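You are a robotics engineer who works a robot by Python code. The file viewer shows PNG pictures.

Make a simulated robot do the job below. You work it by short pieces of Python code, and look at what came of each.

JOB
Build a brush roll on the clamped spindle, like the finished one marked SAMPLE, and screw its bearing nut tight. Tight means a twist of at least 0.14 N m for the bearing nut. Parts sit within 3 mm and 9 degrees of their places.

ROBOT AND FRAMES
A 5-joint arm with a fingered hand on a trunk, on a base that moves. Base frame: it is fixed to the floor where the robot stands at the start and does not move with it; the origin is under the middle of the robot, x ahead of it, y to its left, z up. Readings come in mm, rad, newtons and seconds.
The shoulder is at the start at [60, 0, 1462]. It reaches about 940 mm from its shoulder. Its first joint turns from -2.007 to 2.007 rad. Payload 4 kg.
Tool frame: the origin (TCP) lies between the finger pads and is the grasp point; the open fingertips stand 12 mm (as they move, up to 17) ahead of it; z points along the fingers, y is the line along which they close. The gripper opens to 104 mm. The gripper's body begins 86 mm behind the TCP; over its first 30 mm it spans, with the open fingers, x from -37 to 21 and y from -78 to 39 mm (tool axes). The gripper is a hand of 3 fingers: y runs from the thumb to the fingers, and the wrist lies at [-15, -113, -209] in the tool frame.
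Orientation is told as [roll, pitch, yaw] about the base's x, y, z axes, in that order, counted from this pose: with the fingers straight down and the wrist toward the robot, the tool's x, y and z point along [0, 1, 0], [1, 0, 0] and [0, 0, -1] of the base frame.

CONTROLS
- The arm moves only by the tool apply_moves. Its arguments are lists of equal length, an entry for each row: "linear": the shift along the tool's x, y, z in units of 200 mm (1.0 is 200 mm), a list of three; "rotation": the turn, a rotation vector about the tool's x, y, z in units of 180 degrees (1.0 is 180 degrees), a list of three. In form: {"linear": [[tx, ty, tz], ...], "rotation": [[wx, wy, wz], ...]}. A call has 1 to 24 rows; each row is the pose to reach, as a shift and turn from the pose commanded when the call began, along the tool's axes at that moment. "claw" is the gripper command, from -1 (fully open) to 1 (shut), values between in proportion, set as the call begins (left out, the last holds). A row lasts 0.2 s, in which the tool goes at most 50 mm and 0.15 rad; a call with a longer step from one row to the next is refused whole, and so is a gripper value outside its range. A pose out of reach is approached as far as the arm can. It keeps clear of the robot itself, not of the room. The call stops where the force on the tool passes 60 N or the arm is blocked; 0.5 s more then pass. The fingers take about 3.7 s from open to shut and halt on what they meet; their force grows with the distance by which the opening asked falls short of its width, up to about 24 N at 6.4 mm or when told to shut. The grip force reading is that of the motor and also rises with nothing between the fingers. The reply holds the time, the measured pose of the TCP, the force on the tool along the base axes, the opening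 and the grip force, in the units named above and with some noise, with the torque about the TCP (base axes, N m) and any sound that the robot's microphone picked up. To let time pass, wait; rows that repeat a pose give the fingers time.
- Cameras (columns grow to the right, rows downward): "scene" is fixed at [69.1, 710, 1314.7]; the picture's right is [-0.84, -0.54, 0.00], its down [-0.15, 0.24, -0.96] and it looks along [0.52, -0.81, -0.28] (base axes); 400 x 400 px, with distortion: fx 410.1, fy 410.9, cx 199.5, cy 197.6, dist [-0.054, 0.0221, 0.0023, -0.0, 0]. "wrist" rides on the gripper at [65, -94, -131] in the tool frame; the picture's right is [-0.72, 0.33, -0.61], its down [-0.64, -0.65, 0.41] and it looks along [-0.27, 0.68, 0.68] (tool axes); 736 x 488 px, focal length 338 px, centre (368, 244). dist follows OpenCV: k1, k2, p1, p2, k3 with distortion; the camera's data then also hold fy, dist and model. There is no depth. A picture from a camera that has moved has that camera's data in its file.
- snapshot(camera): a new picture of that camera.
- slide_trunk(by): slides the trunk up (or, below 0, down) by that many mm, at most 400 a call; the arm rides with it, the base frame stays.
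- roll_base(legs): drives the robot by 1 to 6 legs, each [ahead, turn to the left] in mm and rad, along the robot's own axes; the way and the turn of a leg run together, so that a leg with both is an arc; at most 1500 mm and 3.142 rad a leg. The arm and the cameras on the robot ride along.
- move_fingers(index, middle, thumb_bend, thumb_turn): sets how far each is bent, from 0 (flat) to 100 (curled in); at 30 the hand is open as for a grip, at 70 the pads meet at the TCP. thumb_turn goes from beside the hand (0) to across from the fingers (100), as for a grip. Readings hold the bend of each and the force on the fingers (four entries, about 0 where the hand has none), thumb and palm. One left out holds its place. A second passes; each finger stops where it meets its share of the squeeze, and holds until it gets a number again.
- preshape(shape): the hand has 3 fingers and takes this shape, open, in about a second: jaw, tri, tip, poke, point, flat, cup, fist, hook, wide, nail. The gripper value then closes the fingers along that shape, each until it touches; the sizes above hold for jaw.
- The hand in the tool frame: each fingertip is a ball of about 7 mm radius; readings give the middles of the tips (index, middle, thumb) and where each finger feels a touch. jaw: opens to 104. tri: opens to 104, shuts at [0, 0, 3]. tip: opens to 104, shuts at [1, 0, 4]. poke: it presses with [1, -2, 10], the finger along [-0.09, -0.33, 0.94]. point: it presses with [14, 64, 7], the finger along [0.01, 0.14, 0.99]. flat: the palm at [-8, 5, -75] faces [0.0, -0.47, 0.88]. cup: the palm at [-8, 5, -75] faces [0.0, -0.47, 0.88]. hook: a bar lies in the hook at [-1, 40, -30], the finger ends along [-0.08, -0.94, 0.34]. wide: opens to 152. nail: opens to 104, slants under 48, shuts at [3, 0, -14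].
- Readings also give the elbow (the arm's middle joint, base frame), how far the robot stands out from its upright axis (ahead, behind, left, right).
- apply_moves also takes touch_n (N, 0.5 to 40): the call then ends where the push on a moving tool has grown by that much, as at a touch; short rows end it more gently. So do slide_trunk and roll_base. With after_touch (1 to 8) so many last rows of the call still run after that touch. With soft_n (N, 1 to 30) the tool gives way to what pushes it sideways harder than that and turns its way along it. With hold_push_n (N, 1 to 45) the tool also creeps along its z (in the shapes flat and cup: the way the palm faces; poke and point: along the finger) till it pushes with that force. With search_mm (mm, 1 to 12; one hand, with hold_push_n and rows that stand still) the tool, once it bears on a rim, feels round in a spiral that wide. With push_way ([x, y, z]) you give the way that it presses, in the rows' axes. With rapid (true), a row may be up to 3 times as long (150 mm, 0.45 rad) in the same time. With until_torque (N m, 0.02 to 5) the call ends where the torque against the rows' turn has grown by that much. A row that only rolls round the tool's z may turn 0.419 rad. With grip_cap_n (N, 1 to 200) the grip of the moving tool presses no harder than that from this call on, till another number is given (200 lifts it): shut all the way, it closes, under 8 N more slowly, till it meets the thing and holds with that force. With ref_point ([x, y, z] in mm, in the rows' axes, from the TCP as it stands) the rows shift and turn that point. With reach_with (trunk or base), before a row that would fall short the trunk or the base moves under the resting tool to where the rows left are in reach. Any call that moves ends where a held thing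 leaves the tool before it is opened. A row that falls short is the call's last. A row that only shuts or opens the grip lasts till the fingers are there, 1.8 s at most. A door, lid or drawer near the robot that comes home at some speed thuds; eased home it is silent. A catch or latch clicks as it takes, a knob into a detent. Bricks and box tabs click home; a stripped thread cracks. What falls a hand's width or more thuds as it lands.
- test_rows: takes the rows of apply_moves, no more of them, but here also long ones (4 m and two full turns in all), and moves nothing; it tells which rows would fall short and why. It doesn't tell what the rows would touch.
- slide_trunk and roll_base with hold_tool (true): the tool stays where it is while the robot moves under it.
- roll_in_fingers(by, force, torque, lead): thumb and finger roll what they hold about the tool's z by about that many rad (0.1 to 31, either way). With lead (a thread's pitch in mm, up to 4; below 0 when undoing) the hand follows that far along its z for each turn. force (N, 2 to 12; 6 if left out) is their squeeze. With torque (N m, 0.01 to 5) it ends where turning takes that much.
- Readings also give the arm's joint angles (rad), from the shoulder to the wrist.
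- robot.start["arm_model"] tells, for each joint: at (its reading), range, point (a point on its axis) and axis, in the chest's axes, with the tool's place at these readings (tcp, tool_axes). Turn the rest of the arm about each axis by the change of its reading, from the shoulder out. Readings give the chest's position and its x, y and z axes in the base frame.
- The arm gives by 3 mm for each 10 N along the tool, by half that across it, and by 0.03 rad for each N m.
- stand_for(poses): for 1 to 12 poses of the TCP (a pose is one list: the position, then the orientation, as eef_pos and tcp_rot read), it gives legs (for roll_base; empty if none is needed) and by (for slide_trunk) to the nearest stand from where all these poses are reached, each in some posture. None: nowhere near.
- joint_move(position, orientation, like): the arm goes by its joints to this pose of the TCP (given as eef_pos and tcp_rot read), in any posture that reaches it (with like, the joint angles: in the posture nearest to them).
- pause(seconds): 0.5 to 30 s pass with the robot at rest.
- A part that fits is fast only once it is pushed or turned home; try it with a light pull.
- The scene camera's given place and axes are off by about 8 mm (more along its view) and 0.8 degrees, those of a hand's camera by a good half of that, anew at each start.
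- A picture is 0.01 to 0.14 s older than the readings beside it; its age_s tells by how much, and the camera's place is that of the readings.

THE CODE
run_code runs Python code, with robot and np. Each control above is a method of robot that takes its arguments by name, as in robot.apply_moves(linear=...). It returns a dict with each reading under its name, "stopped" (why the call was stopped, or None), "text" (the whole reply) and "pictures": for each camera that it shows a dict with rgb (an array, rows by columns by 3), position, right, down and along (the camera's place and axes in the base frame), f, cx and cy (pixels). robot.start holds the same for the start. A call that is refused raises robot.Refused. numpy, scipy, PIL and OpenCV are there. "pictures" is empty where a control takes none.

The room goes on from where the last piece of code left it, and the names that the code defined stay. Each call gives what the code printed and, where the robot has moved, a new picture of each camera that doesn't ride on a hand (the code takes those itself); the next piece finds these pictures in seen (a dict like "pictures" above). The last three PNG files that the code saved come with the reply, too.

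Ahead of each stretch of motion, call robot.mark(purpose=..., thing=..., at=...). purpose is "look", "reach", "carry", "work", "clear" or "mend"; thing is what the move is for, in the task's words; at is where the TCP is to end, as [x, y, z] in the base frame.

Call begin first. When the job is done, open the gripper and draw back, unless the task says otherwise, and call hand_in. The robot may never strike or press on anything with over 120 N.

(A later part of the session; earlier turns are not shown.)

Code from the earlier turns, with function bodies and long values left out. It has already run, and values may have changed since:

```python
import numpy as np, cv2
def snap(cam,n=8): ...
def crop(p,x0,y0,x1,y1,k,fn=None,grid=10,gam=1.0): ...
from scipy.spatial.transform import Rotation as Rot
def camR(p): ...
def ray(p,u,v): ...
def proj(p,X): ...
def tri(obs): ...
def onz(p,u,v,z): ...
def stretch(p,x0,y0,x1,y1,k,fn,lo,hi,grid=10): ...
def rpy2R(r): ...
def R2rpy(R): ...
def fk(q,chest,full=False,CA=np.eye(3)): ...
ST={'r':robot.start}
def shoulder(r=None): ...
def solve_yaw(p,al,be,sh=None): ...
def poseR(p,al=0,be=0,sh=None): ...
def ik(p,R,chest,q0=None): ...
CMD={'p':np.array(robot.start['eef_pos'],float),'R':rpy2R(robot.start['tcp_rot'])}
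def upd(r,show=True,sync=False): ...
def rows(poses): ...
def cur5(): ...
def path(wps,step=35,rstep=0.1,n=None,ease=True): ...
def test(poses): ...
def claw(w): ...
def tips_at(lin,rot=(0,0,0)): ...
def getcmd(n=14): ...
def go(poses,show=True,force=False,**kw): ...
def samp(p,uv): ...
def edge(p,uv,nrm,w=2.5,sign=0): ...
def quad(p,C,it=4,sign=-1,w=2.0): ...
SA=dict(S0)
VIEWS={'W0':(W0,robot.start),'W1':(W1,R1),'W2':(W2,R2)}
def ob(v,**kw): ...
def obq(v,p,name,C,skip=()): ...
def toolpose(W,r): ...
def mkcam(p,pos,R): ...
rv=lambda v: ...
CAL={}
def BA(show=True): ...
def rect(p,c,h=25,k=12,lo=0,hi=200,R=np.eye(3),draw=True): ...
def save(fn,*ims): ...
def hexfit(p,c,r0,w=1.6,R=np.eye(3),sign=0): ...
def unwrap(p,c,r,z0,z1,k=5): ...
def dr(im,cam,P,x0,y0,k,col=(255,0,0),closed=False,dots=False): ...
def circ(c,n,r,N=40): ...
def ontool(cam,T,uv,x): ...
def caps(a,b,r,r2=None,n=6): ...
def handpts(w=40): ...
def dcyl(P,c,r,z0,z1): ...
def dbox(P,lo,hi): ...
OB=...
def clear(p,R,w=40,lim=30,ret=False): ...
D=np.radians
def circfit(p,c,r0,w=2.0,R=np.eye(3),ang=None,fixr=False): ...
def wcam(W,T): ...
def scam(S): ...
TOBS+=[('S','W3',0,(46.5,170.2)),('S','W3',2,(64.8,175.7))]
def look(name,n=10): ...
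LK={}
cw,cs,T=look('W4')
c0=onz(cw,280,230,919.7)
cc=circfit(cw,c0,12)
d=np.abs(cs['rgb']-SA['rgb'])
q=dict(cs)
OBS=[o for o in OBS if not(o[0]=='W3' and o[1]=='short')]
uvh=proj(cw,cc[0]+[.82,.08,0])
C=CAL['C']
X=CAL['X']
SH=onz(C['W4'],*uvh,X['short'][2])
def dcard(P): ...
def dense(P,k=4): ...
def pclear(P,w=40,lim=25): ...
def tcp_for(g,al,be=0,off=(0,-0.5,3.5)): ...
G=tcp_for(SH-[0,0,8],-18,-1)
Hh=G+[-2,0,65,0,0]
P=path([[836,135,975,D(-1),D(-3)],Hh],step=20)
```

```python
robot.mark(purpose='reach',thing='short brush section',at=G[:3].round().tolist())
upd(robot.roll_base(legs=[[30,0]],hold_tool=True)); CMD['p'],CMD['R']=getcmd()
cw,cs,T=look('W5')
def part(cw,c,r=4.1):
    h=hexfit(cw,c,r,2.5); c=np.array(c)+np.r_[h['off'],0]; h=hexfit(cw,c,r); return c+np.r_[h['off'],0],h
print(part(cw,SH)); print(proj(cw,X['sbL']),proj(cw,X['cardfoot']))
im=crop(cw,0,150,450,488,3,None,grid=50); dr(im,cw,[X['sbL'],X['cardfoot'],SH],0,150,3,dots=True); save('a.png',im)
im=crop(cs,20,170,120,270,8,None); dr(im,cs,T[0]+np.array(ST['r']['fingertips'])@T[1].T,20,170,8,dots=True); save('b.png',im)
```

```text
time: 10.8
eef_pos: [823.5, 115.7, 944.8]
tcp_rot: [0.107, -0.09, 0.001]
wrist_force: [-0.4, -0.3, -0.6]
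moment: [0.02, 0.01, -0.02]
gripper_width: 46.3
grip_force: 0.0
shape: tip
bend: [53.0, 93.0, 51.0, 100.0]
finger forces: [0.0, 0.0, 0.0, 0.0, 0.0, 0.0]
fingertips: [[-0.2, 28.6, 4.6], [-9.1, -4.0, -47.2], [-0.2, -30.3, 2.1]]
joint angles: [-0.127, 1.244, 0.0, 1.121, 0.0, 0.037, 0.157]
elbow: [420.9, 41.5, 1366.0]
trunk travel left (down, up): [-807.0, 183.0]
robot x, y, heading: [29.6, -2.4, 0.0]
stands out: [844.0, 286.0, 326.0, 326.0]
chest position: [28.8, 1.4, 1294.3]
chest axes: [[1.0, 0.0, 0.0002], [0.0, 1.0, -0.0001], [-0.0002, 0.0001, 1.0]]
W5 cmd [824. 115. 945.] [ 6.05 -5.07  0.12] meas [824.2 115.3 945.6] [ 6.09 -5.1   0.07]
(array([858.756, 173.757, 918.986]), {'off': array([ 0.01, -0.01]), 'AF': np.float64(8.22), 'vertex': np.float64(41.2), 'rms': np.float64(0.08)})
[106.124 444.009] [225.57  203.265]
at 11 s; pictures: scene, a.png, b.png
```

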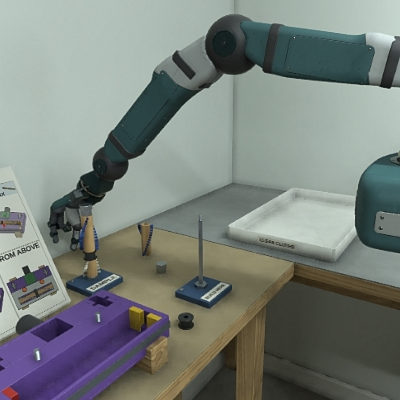

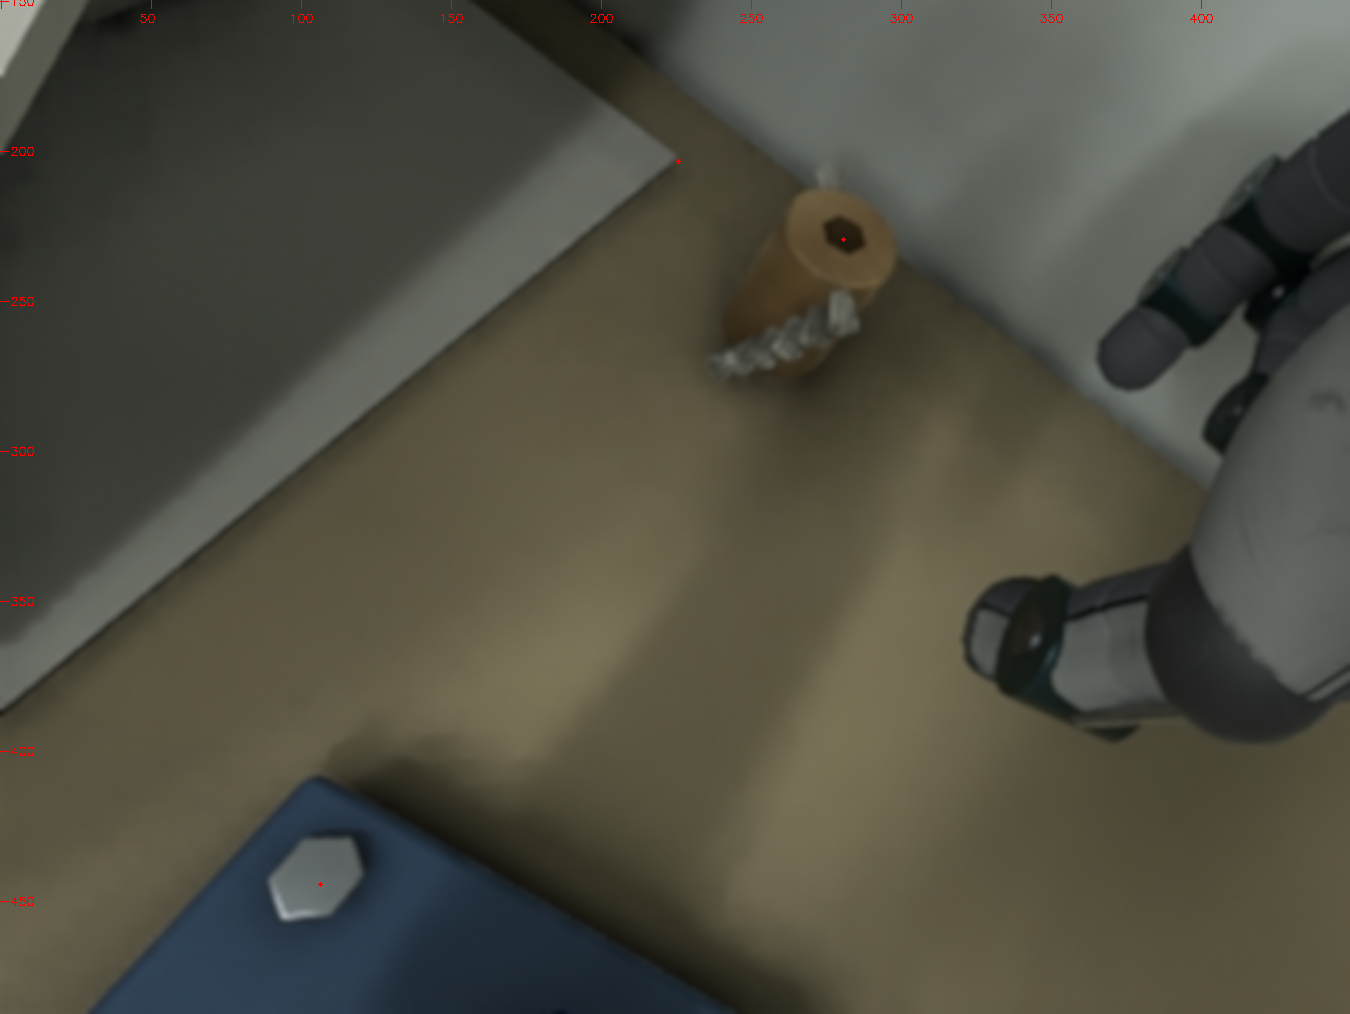

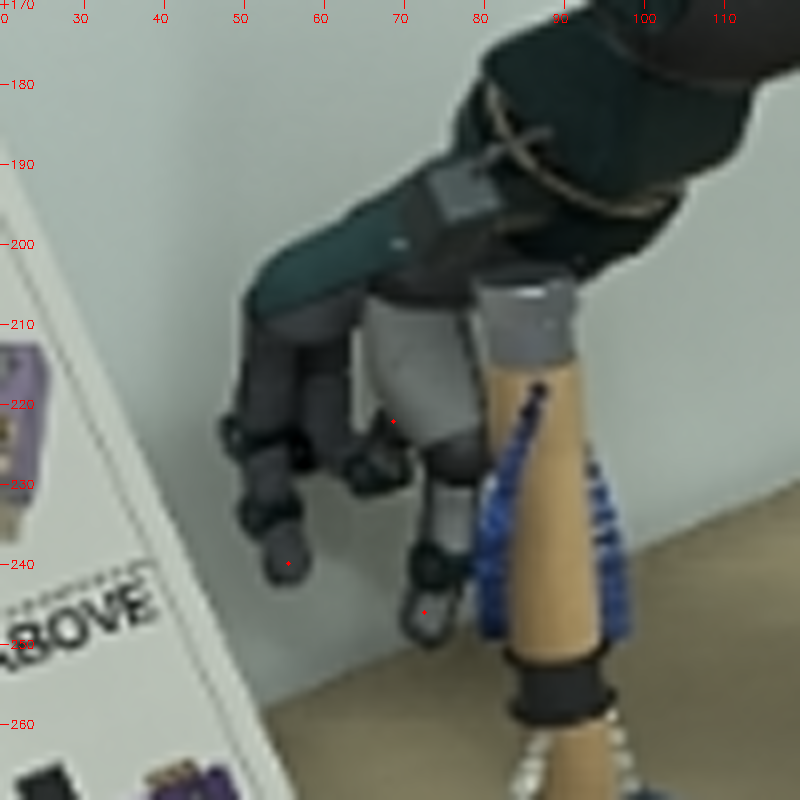

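```python
G=tcp_for(SH+[0.3,0,-8],-18,-1)
P=path([[834,128,958,D(1),D(-2)],[846,154,956,D(-10),D(-1)],G+[-1,-1,22,0,0]],step=14,rstep=0.09); o=pclear(P,46); print(len(P),o)
assert min(o.values())>5
go(P)
cw,cs,T=look('W6'); print(part(cw,SH))
crop(cw,0,0,736,488,2,'a.png',grid=50); crop(cs,0,130,150,300,6,'b.png')
```

```text
10 {'cam/sample': 12.1, 'wrist/sample': 21.9, 'bracket/sample': 19.7, 'index/wall': 9.2, 'middle/wall': 6.7, 'palm/wall': 12.6, 'palm/card': 10.4, 'wrist/card': 17.5}
time: 13.3
eef_pos: [857.6, 173.8, 936.5]
tcp_rot: [-0.313, -0.015, 0.607]
wrist_force: [0.6, 0.1, -0.7]
moment: [-0.01, 0.04, 0.0]
gripper_width: 46.3
grip_force: 0.0
shape: tip
bend: [53.0, 93.0, 51.0, 100.0]
finger forces: [0.1, 0.1, 0.0, 0.0, 0.1, 0.1]
fingertips: [[-0.2, 28.6, 4.6], [-9.1, -4.0, -47.2], [-0.2, -30.3, 2.1]]
joint angles: [-0.225, 1.457, 0.0, 0.674, 0.0, 0.29, -0.483]
elbow: [420.5, 74.6, 1295.1]
joints allow a turn about the tool's z of: [0.0, 0.0]
trunk travel left (down, up): [-807.0, 183.0]
robot x, y, heading: [29.6, -2.4, 0.0]
stands out: [870.0, 286.0, 326.0, 326.0]
chest position: [29.0, 1.4, 1294.3]
chest axes: [[1.0, 0.0, 0.0], [0.0, 1.0, -0.0001], [0.0, 0.0001, 1.0]]
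W6 cmd [856.6 173.4 936.3] [-18.    -1.    34.73] meas [858.  174.2 936.7] [-17.93  -0.84  34.74]
(array([858.186, 173.487, 918.986]), {'off': array([ 0.01, -0.  ]), 'AF': np.float64(8.21), 'vertex': np.float64(41.0), 'rms': np.float64(0.1)})
at 13 s; pictures: scene, a.png, b.png
```

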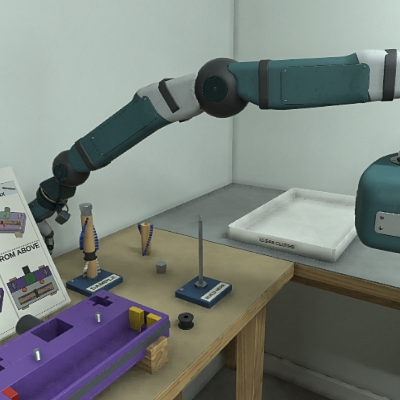

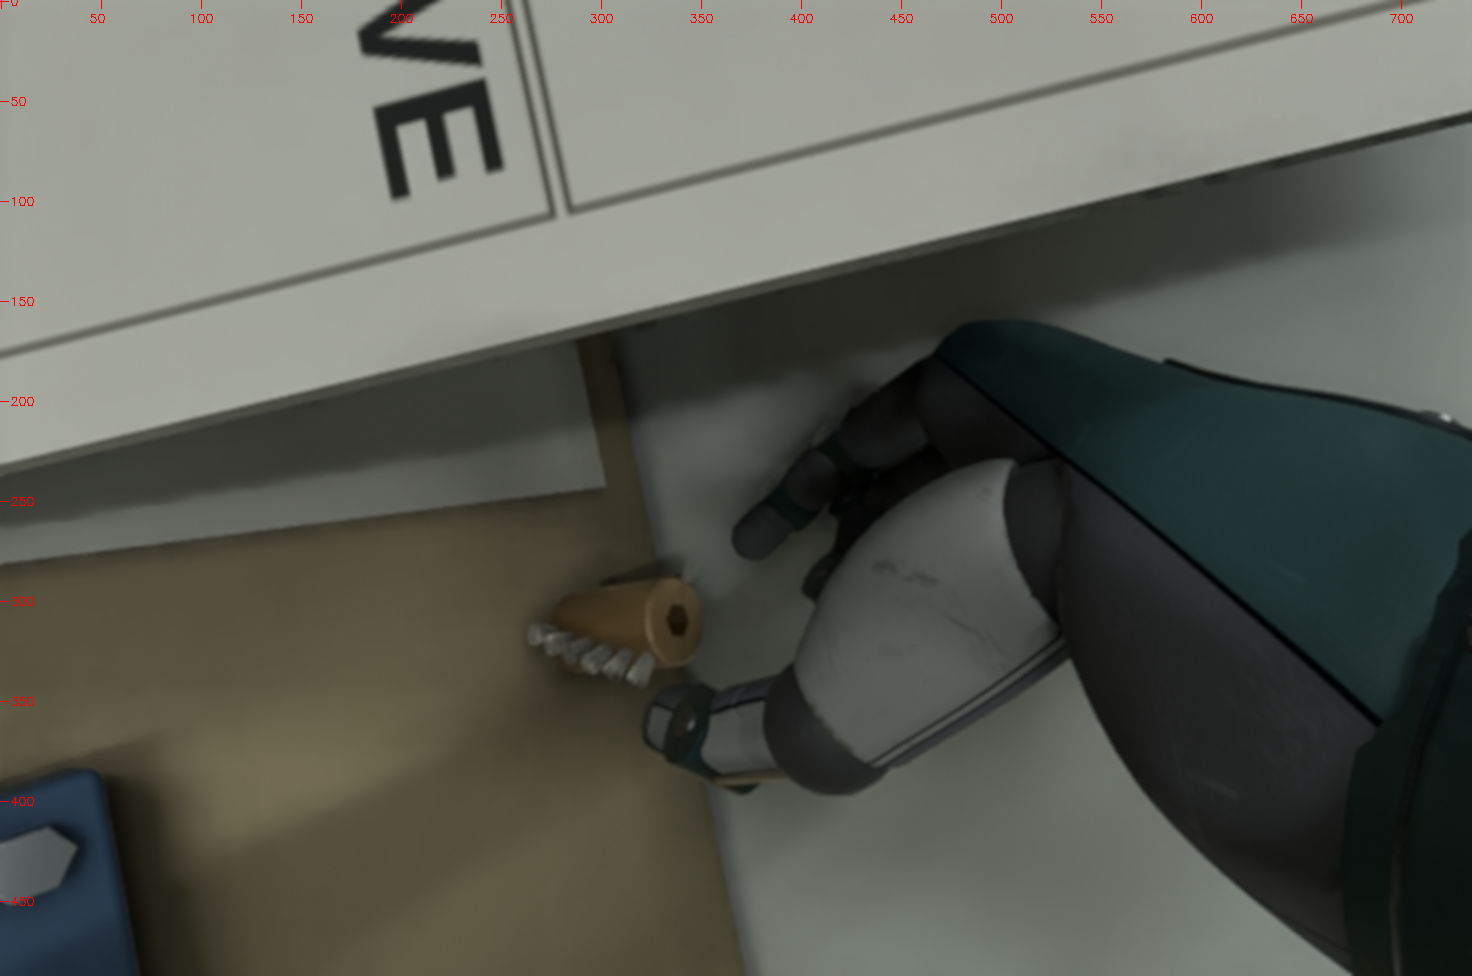

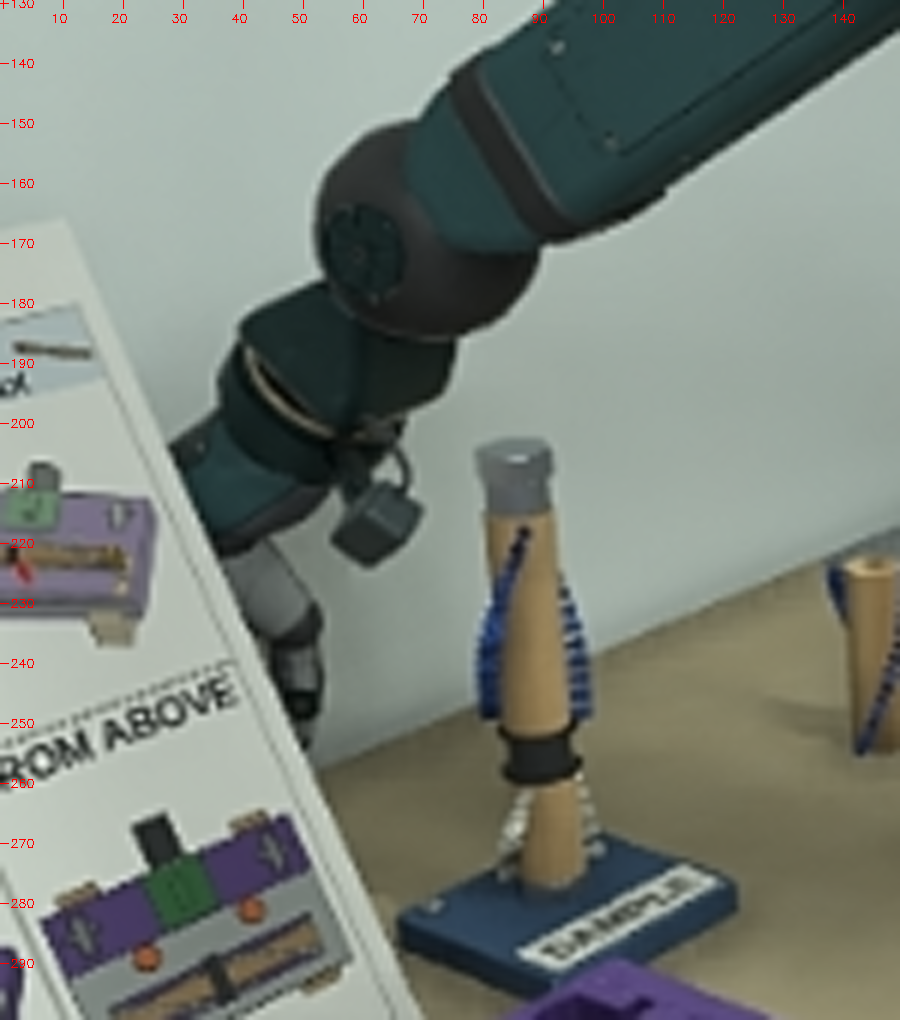

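```python
def hold(n=1): return [(CMD['p'].copy(),CMD['R'].copy())]*n
def brief(r):
    skip=('elbow','joints allow','trunk travel','robot x','stands out','chest','shape','tcp_rot','joint angles')
    print(' | '.join(l for l in r['text'].split('\n') if not l.startswith(skip))); return r
G=tcp_for(np.array([858.1,173.5,911])-[0.8,0.4,0.2],-18,-1)
r=brief(go(path([G],step=8),show=False,touch_n=5))
if not r['stopped']:
    cw,cs,T=look('W7'); c,h=part(cw,SH); F=T[0]+np.array(r['fingertips'])@T[1].T; print(c,h,(F[0]+F[2])/2)
    crop(cw,270,230,430,400,5,'b.png')
    if np.linalg.norm(((F[0]+F[2])/2-c)[:2])<2:
        brief(go(hold(2),show=False,claw=1,grip_cap_n=8))
        cw,cs,T=look('W8'); print(part(cw,SH)); crop(cw,270,230,430,400,5,'a.png')
```

```text
time: 15.0 | eef_pos: [856.6, 173.3, 913.4] | wrist_force: [0.1, 0.0, 0.1] | moment: [-0.02, -0.03, 0.02] | gripper_width: 46.3 | grip_force: 0.0 | bend: [53.0, 93.0, 51.0, 100.0] | finger forces: [0.0, 0.0, 0.0, 0.1, 0.0, 0.0] | fingertips: [[-0.2, 28.6, 4.6], [-9.1, -4.0, -47.2], [-0.2, -30.3, 2.1]]
W7 cmd [857.  174.3 914.2] [-17.98  -1.03  34.78] meas [856.2 174.7 914.1] [-17.75  -0.88  34.71]
[858.866 173.157 918.986] {'off': array([0.02, 0.01]), 'AF': np.float64(7.98), 'vertex': np.float64(41.3), 'rms': np.float64(0.13)} [856.263 173.276 910.979]
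at 15 s; pictures: scene, b.png
```

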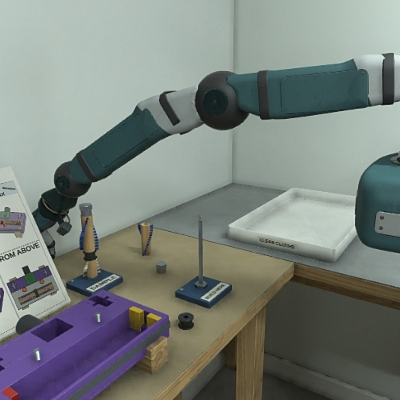

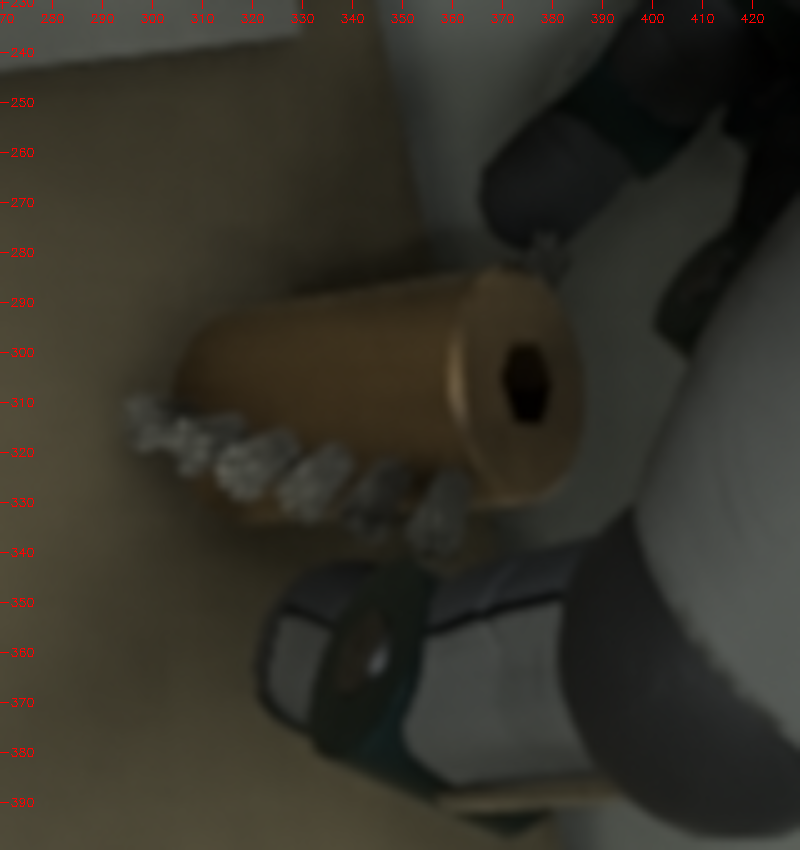

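```python
def shift(d,n=1): return [(CMD['p']+np.array(d)*(i+1)/n,CMD['R'].copy()) for i in range(n)]
P=shift([1.7,0,0]); brief(go(P*6,show=False,claw=1,grip_cap_n=8))
cw,cs,T=look('W8'); print(part(cw,SH)); crop(cw,270,230,430,400,5,'a.png',gam=0.6)
```

```text
time: 16.6 | eef_pos: [857.0, 173.9, 913.7] | wrist_force: [-1.0, -0.4, 0.3] | mean force: [-0.32, 0.06, 0.06] | moment: [-0.01, -0.03, 0.0] | gripper_width: 30.5 | grip_force: 7.7 | bend: [58.0, 96.0, 58.0, 100.0] | finger forces: [6.8, 0.0, 0.0, 0.0, 6.8, 0.0] | fingertips: [[-0.4, 22.5, 4.6], [-8.5, -4.1, -52.4], [0.6, -23.1, 2.4]] | touch: [[0.6, 17.0, 4.2], -, [0.1, -17.4, 3.0]]
W8 cmd [858.7 174.3 914.2] [-17.98  -1.03  34.78] meas [857.6 175.  913.7] [-17.83  -0.86  34.75]
(array([859.296, 174.137, 918.986]), {'off': array([0.05, 0.03]), 'AF': np.float64(8.07), 'vertex': np.float64(42.7), 'rms': np.float64(0.12)})
at 17 s; pictures: scene, a.png
```

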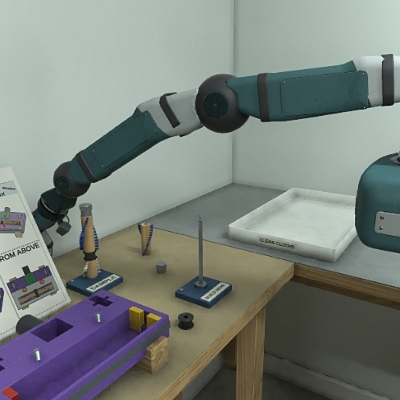

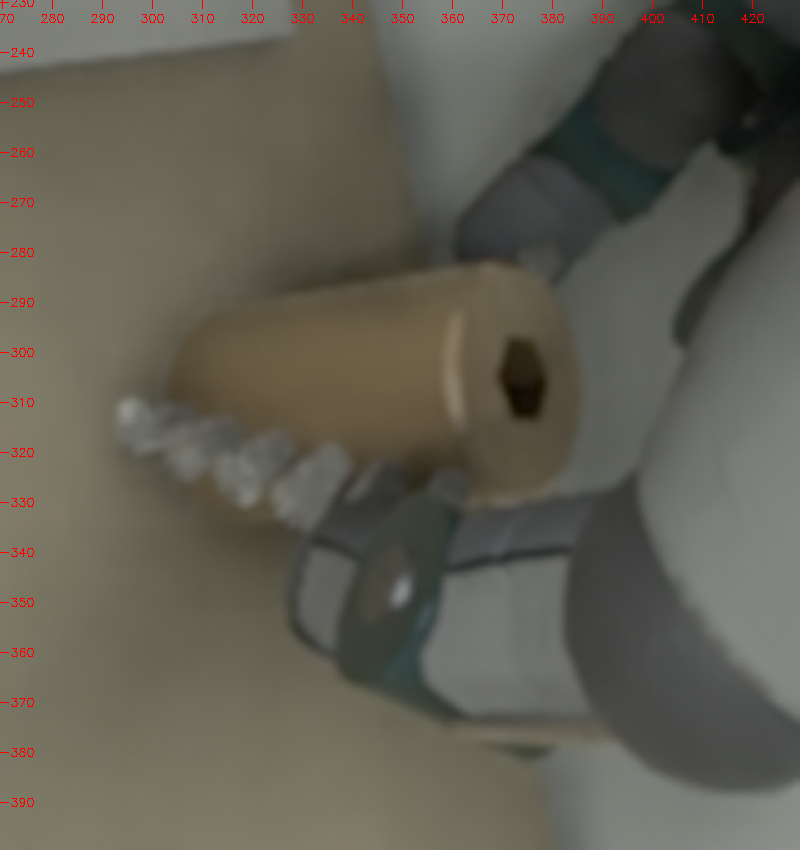

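```python
OB['long']=lambda P:dcyl(P,X['long'],20,879,960)
c5=cur5(); al,be=c5[3:]; z0=c5[2]
P=path([[856,169,z0+35,al,be],[846,150,z0+72,al,be],[825,80,z0+78,al,be],[812,25,z0+52,al,be],[810,15,z0+8,al,be]],step=22)
print(len(P),pclear(P,32)); test(P)
for a in (-18,0,24):
    g=tcp_for([810,14,911],a); print(a,clear(g[:3],poseR(g[:3],g[3],g[4]),46,40))
```

```text
14 {'index/wall': 10.0, 'middle/wall': 4.8, 'palm/wall': 10.7, 'palm/card': 11.9, 'wrist/sample': 18.7, 'wrist/card': 17.1, 'bracket/sample': 16.2, 'cam/sample': 23.8}
every row is in reach
fingertips at the last pose, as now bent (base frame): [[831.0, 22.0, 919.0], [802.0, 20.0, 975.0], [789.0, 5.0, 919.0]]
-18 {'index/table': 22.3, 'thumb/table': 23.0}
0 {'index/wall': 33.8, 'index/table': 22.5, 'thumb/table': 23.0, 'cam/sample': 26.1}
24 {'index/table': 22.8, 'thumb/table': 23.0, 'palm/long': 35.4}
at 17 s; pictures: scene
```

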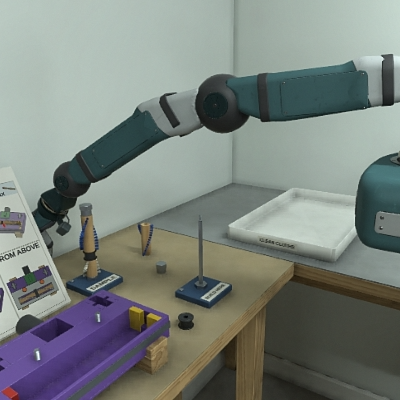

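```python
robot.mark(purpose='carry',thing='short brush section',at=[810,15,914])
brief(go(P,show=False))
cw,cs,T=look('W9'); print(part(cw,[811,14,927]))
save('a.png',crop(cw,270,230,430,400,5,gam=0.7),crop(cs,65,190,135,275,10))
```

```text
time: 19.8 | eef_pos: [808.2, 14.5, 922.1] | wrist_force: [0.2, -0.2, -1.1] | moment: [0.01, 0.0, 0.01] | gripper_width: 30.2 | grip_force: 7.7 | bend: [58.0, 100.0, 58.0, 100.0] | finger forces: [6.8, 0.0, 0.1, 0.1, 6.8, 0.0] | fingertips: [[-0.4, 22.5, 4.6], [-8.9, -3.2, -57.9], [0.6, -23.1, 2.4]] | touch: [[1.2, 17.0, 4.0], -, [-0.5, -16.8, 3.5]]
W9 cmd [810.   15.  922.2] [-17.98  -1.03  23.16] meas [808.5  14.7 923.1] [-17.78  -1.    23.05]
(array([812.07,  12.56, 927.  ]), {'off': array([ 0.04, -0.05]), 'AF': np.float64(8.48), 'vertex': np.float64(33.4), 'rms': np.float64(0.12)})
at 20 s; pictures: scene, a.png
```

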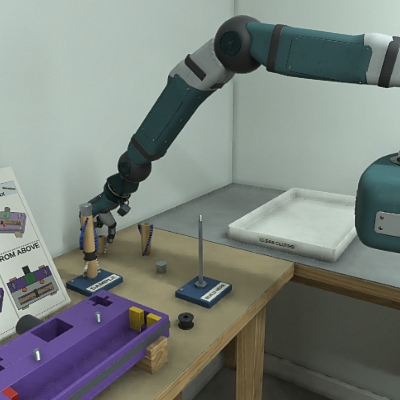

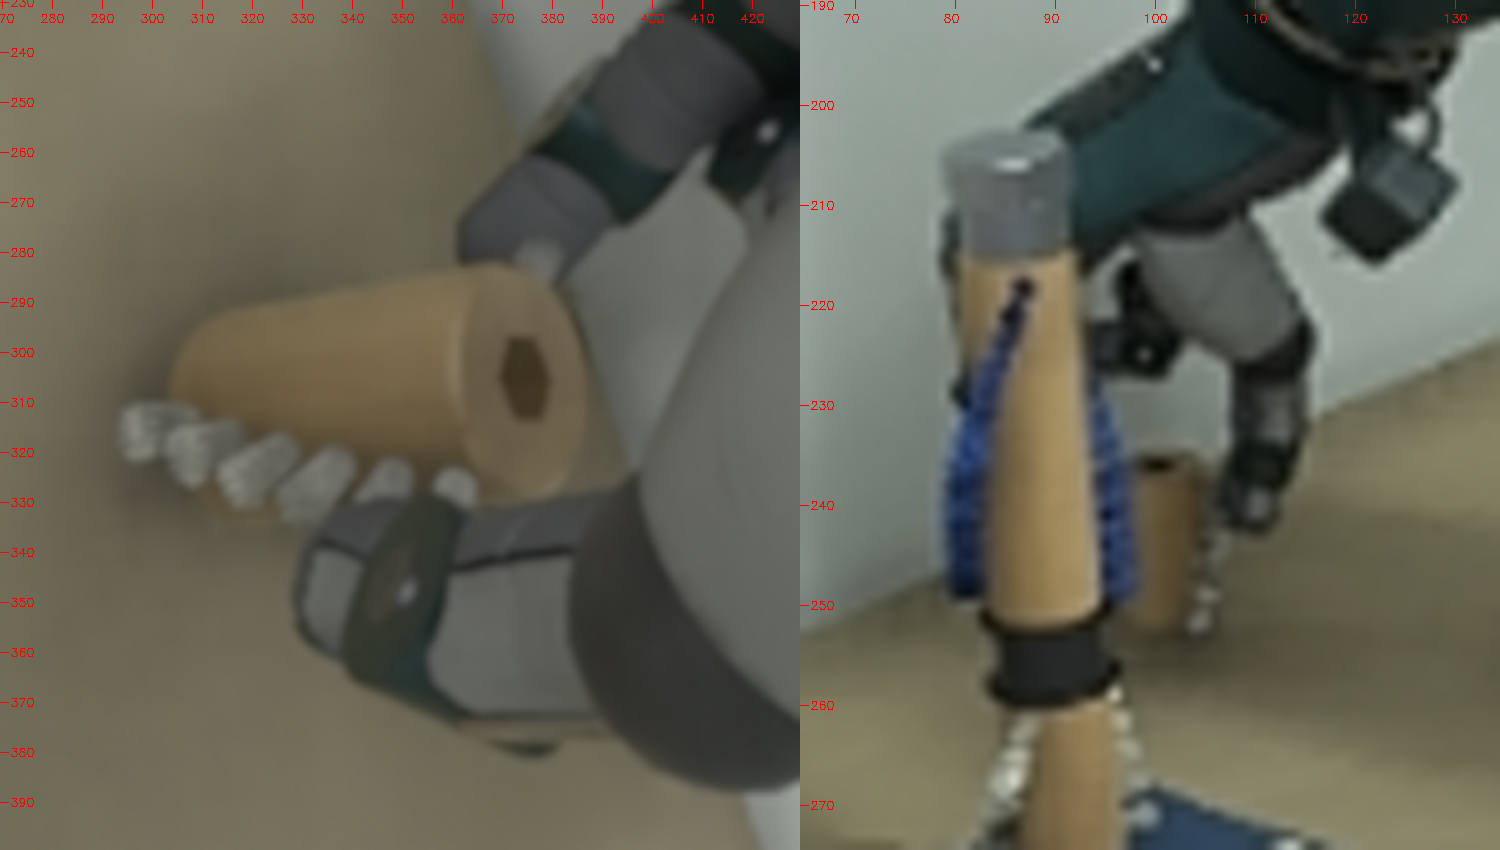

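```python
r=brief(go(shift([0,0,-10],5),show=False,touch_n=2.5)); print(CMD['p'])
cw,cs,T=look('W10'); c,h=part(cw,[811,13,919]); F=T[0]+np.array(r['fingertips'])@T[1].T; print(c,h,(F[0]+F[2])/2)
```

```text
time: 21.1 | eef_pos: [808.5, 14.6, 913.3] | wrist_force: [-0.3, -0.4, 1.0] | moment: [-0.02, -0.02, 0.01] | gripper_width: 30.2 | grip_force: 8.0 | bend: [58.0, 100.0, 58.0, 100.0] | finger forces: [6.9, 0.0, 0.1, 0.0, 7.0, 0.0] | fingertips: [[-0.4, 21.6, 4.8], [-8.9, -3.2, -57.9], [0.6, -23.1, 2.4]] | touch: [[0.8, 16.8, 4.2], -, [0.1, -17.3, 2.9]]
[809.662  14.675 912.501]
W10 cmd [809.7  14.7 912.5] [-17.96  -1.    23.17] meas [809.3  15.3 913.7] [-17.85  -0.98  23.09]
[810.92  14.12 919.  ] {'off': array([-0.,  0.]), 'AF': np.float64(8.34), 'vertex': np.float64(30.8), 'rms': np.float64(0.1)} [809.084  14.145 910.214]
at 21 s; pictures: scene
```

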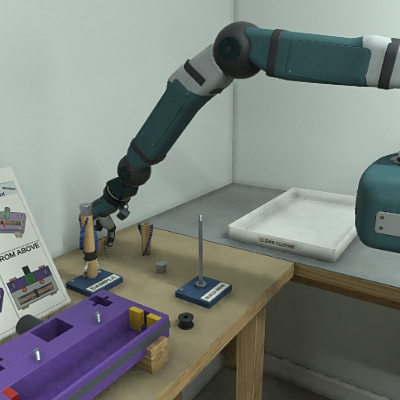

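```python
robot.mark(purpose='work',thing='short brush section',at=[809.5,14,914])
G=tcp_for([809.5,14.3,910.5],0,0,off=(0.1,-0.4,3.5))
brief(go(hold(2)+path([G],rstep=0.11),show=False,claw=claw(43)))
cw,cs,T=look('W11'); c,h=part(cw,[809.5,14.3,920]); F=T[0]+np.array(ST['r']['fingertips'])@T[1].T; print(c,h,(F[0]+F[2])/2)
save('a.png',crop(cw,270,230,430,400,5,gam=0.7),crop(cs,65,190,135,275,10))
SP=X['stud'].copy()
for a in (24,):
    g1=tcp_for([809.5,14.3,911],a); g2=tcp_for(SP,a); print(np.degrees(solve_yaw(g2[:3],*g2[3:])-solve_yaw(g1[:3],*g1[3:])))
```

```text
time: 23.8 | eef_pos: [809.8, 15.1, 912.9] | wrist_force: [-0.1, -0.7, 0.4] | moment: [0.01, -0.01, 0.01] | gripper_width: 43.1 | grip_force: 0.1 | bend: [53.0, 93.0, 53.0, 100.0] | finger forces: [0.1, 0.0, 0.0, 0.1, 0.0, 0.0] | fingertips: [[-0.3, 29.6, 4.2], [-9.4, -4.6, -47.3], [-0.1, -30.2, 3.4]]
W11 cmd [809.9  14.2 914. ] [ 0.    0.   -0.18] meas [810.8  14.4 913.8] [-0.03 -0.   -0.09]
[810.03  14.44 920.  ] {'off': array([0.  , 0.01]), 'AF': np.float64(8.22), 'vertex': np.float64(30.7), 'rms': np.float64(0.08)} [810.484  14.232 909.988]
3.3242225724771646
at 24 s; pictures: scene, a.png
```

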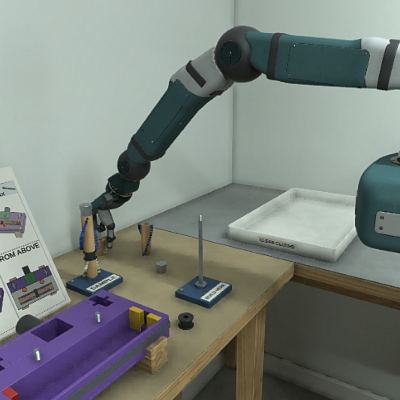

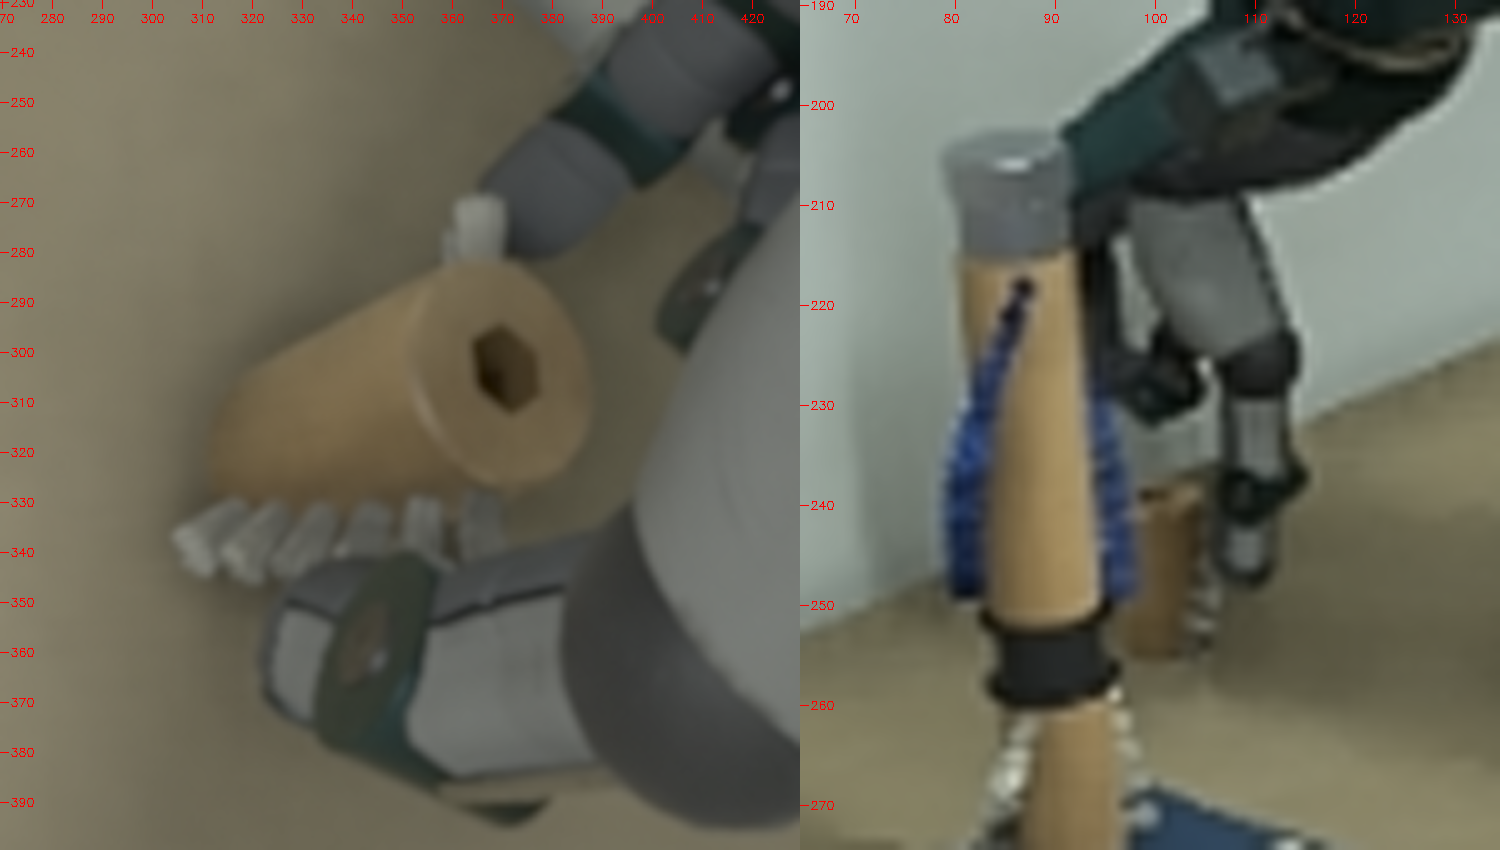

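```python
r=upd(robot.roll_in_fingers(by=-1.47,force=4)); CMD['p'],CMD['R']=getcmd()
cw,cs,T=look('W12'); c,h=part(cw,[809.5,14.3,920]); F=T[0]+np.array(ST['r']['fingertips'])@T[1].T; print(c,h,(F[0]+F[2])/2)
save('a.png',crop(cw,270,230,430,400,5,gam=0.7),crop(cs,65,190,135,275,10)); save('b.png',rect(cw,c,25,14,0,170))
```

```text
time: 35.0
eef_pos: [810.0, 14.7, 914.5]
tcp_rot: [-0.001, 0.001, -0.002]
wrist_force: [-1.3, -0.2, -0.4]
mean force: [-0.11, 0.02, 0.09]
moment: [-0.01, -0.01, 0.02]
gripper_width: 41.2
grip_force: 0.1
shape: tip
bend: [54.0, 93.0, 52.0, 100.0]
finger forces: [0.0, 0.0, 0.1, 0.0, 0.1, 0.0]
fingertips: [[0.4, 27.4, 3.3], [-9.1, -2.4, -47.4], [0.4, -29.0, 1.8]]
joint angles: [0.002, 1.283, 0.0, 1.096, 0.0, 0.117, 0.0]
elbow: [423.5, -2.8, 1355.4]
trunk travel left (down, up): [-807.0, 183.0]
robot x, y, heading: [29.5, -2.4, 0.0]
stands out: [832.0, 286.0, 326.0, 326.0]
chest position: [29.0, 1.4, 1294.3]
chest axes: [[1.0, 0.0, -0.0001], [0.0, 1.0, -0.0001], [0.0001, 0.0001, 1.0]]
fingers rolled: -1.466
strokes: 4
W12 cmd [810.1  14.1 913.3] [-0.02 -0.02 -0.18] meas [810.9  14.7 914.5] [-0.02  0.01 -0.12]
[810.16  12.93 920.  ] {'off': array([ 0.31, -0.22]), 'AF': np.float64(8.68), 'vertex': np.float64(52.5), 'rms': np.float64(0.8)} [810.1    15.096 911.999]
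at 35 s; pictures: scene, a.png, b.png
```

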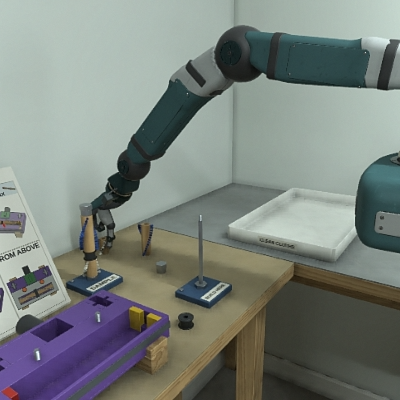

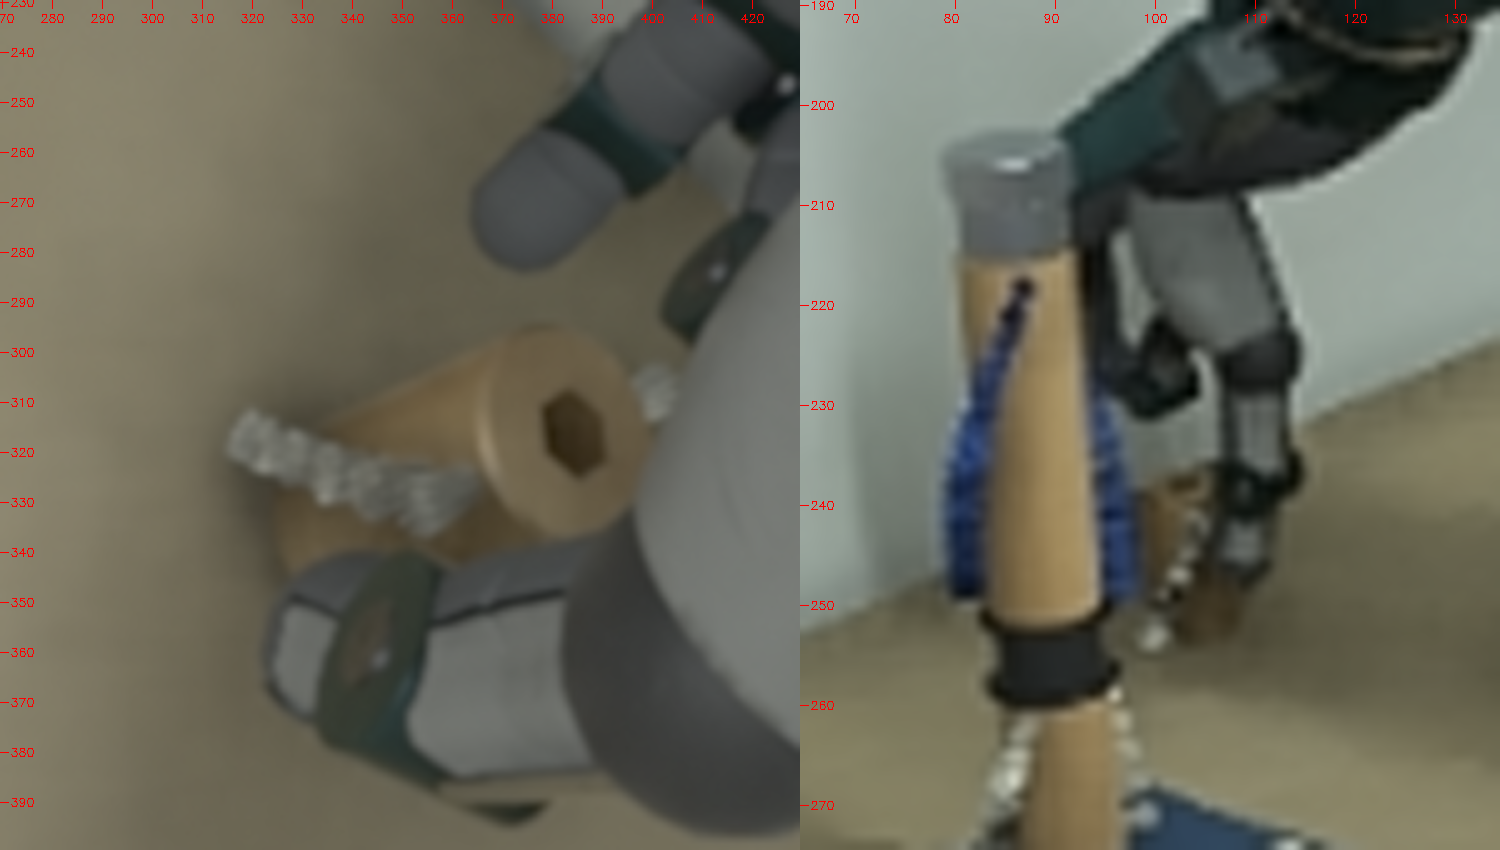

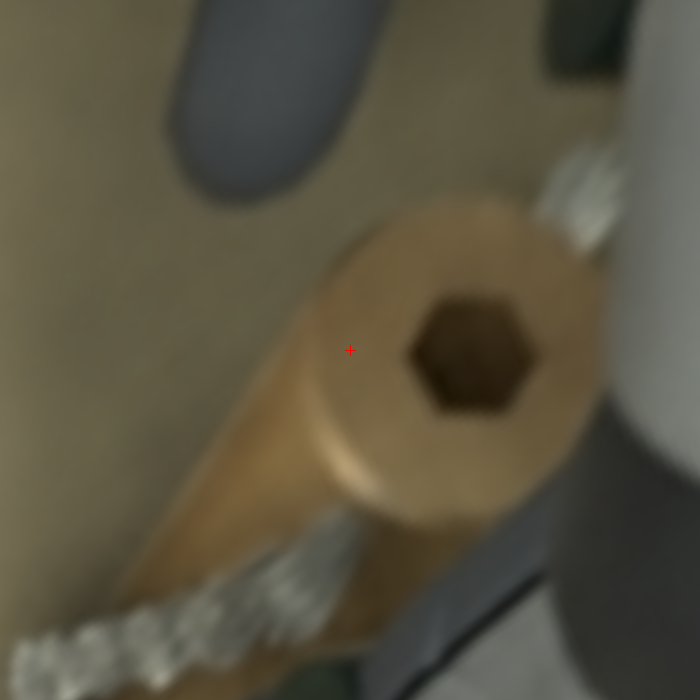

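```python
c,h=part(cw,[809.8,4.2,920]); print(c,h)
need=(h['vertex']+120)-115; print(need)
robot.mark(purpose='work',thing='short brush section',at=[810,4,914])
G=tcp_for([c[0]-0.5,c[1]-0.4,910.5],0,0,off=(0.2,-0.4,3.5))
brief(go(path([G],step=8),show=False))
cw,cs,T=look('W13'); c,h=part(cw,c); F=T[0]+np.array(ST['r']['fingertips'])@T[1].T; print(c,h,(F[0]+F[2])/2)
```

```text
[809.75   4.18 920.  ] {'off': array([ 0., -0.]), 'AF': np.float64(8.25), 'vertex': np.float64(29.5), 'rms': np.float64(0.07)}
34.5
time: 35.7 | eef_pos: [809.2, 4.0, 916.0] | wrist_force: [0.5, 0.0, 0.0] | moment: [-0.03, 0.0, -0.02] | gripper_width: 39.2 | grip_force: 0.0 | bend: [54.0, 93.0, 56.0, 100.0] | finger forces: [0.0, 0.1, 0.0, 0.0, 0.0, 0.1] | fingertips: [[0.4, 27.4, 3.3], [-9.4, -4.3, -46.7], [0.4, -28.2, 2.6]]
W13 cmd [809.6   3.6 914. ] [ 0.    0.   -1.02] meas [809.4   4.  915.6] [-0.01 -0.06 -0.92]
[810.15   2.44 920.  ] {'off': array([ 0.01, -0.04]), 'AF': np.float64(8.31), 'vertex': np.float64(30.7), 'rms': np.float64(0.08)} [809.005   4.392 912.67 ]
at 36 s; pictures: scene
```

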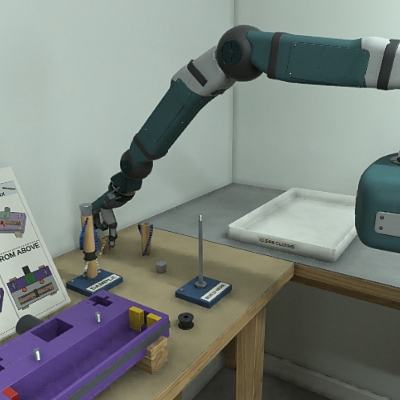

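```python
def look(name,n=10,wc=0.6):
    W=snap('wrist',n); S=snap('scene',n); r=ST['r']; T=toolpose(W,r)
    print(name,'cmd',CMD['p'].round(1),np.degrees(R2rpy(CMD['R'])).round(2),'meas',T[0].round(1),np.degrees(R2rpy(T[1])).round(2))
    T=(wc*CMD['p']+(1-wc)*T[0],T[1]@rv(0.5*Rot.from_matrix(T[1].T@CMD['R']).as_rotvec())); LK[name]=(W,S,r,T)
    return wcam(W,T),scam(S),T
def pinch(T):
    F=T[0]+np.array(ST['r']['fingertips'])@T[1].T; return (F[0]+F[2])/2
def findhole(cw,c,h=12):
    im=rect(cw,c,h,4,0,255,draw=False).astype(np.float32).mean(2)
    a=cv2.GaussianBlur(im,(0,0),8)-cv2.GaussianBlur(im,(0,0),20); i,j=np.unravel_index(a.argmin(),a.shape)
    return part(cw,np.array(c)+[h-(i+.5)/4,h-(j+.5)/4,0])
r=brief(upd(robot.roll_in_fingers(by=0.44,force=4),False)); CMD['p'],CMD['R']=getcmd()
cw,cs,T=look('W14'); c,h=findhole(cw,[809.5,4,920]); print(c,h,pinch(T))
save('a.png',crop(cw,270,230,430,400,5,gam=0.7),crop(cs,65,190,135,275,10)); save('b.png',rect(cw,c,25,14,0,170))
```

```text
time: 42.7 | eef_pos: [809.2, 3.8, 915.9] | wrist_force: [-0.1, 0.1, 0.3] | mean force: [-0.11, -0.04, -0.09] | moment: [0.0, 0.03, 0.04] | gripper_width: 28.0 | grip_force: 0.1 | bend: [55.0, 93.0, 65.0, 100.0] | finger forces: [0.0, 0.0, 0.0, 0.0, 0.0, 0.0] | fingertips: [[7.5, 26.5, 5.1], [-8.1, -3.1, -47.9], [-8.9, -24.8, 4.6]] | fingers rolled: 0.436 | strokes: 2
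W14 cmd [809.    3.9 915.3] [-0.01  0.03 -1.11] meas [809.3   3.9 915.5] [-0.02 -0.03 -0.92]
[811.095   1.045 920.   ] {'off': array([0.  , 0.01]), 'AF': np.float64(8.29), 'vertex': np.float64(57.0), 'rms': np.float64(0.08)} [809.975   3.188 910.545]
at 43 s; pictures: scene, a.png, b.png
```

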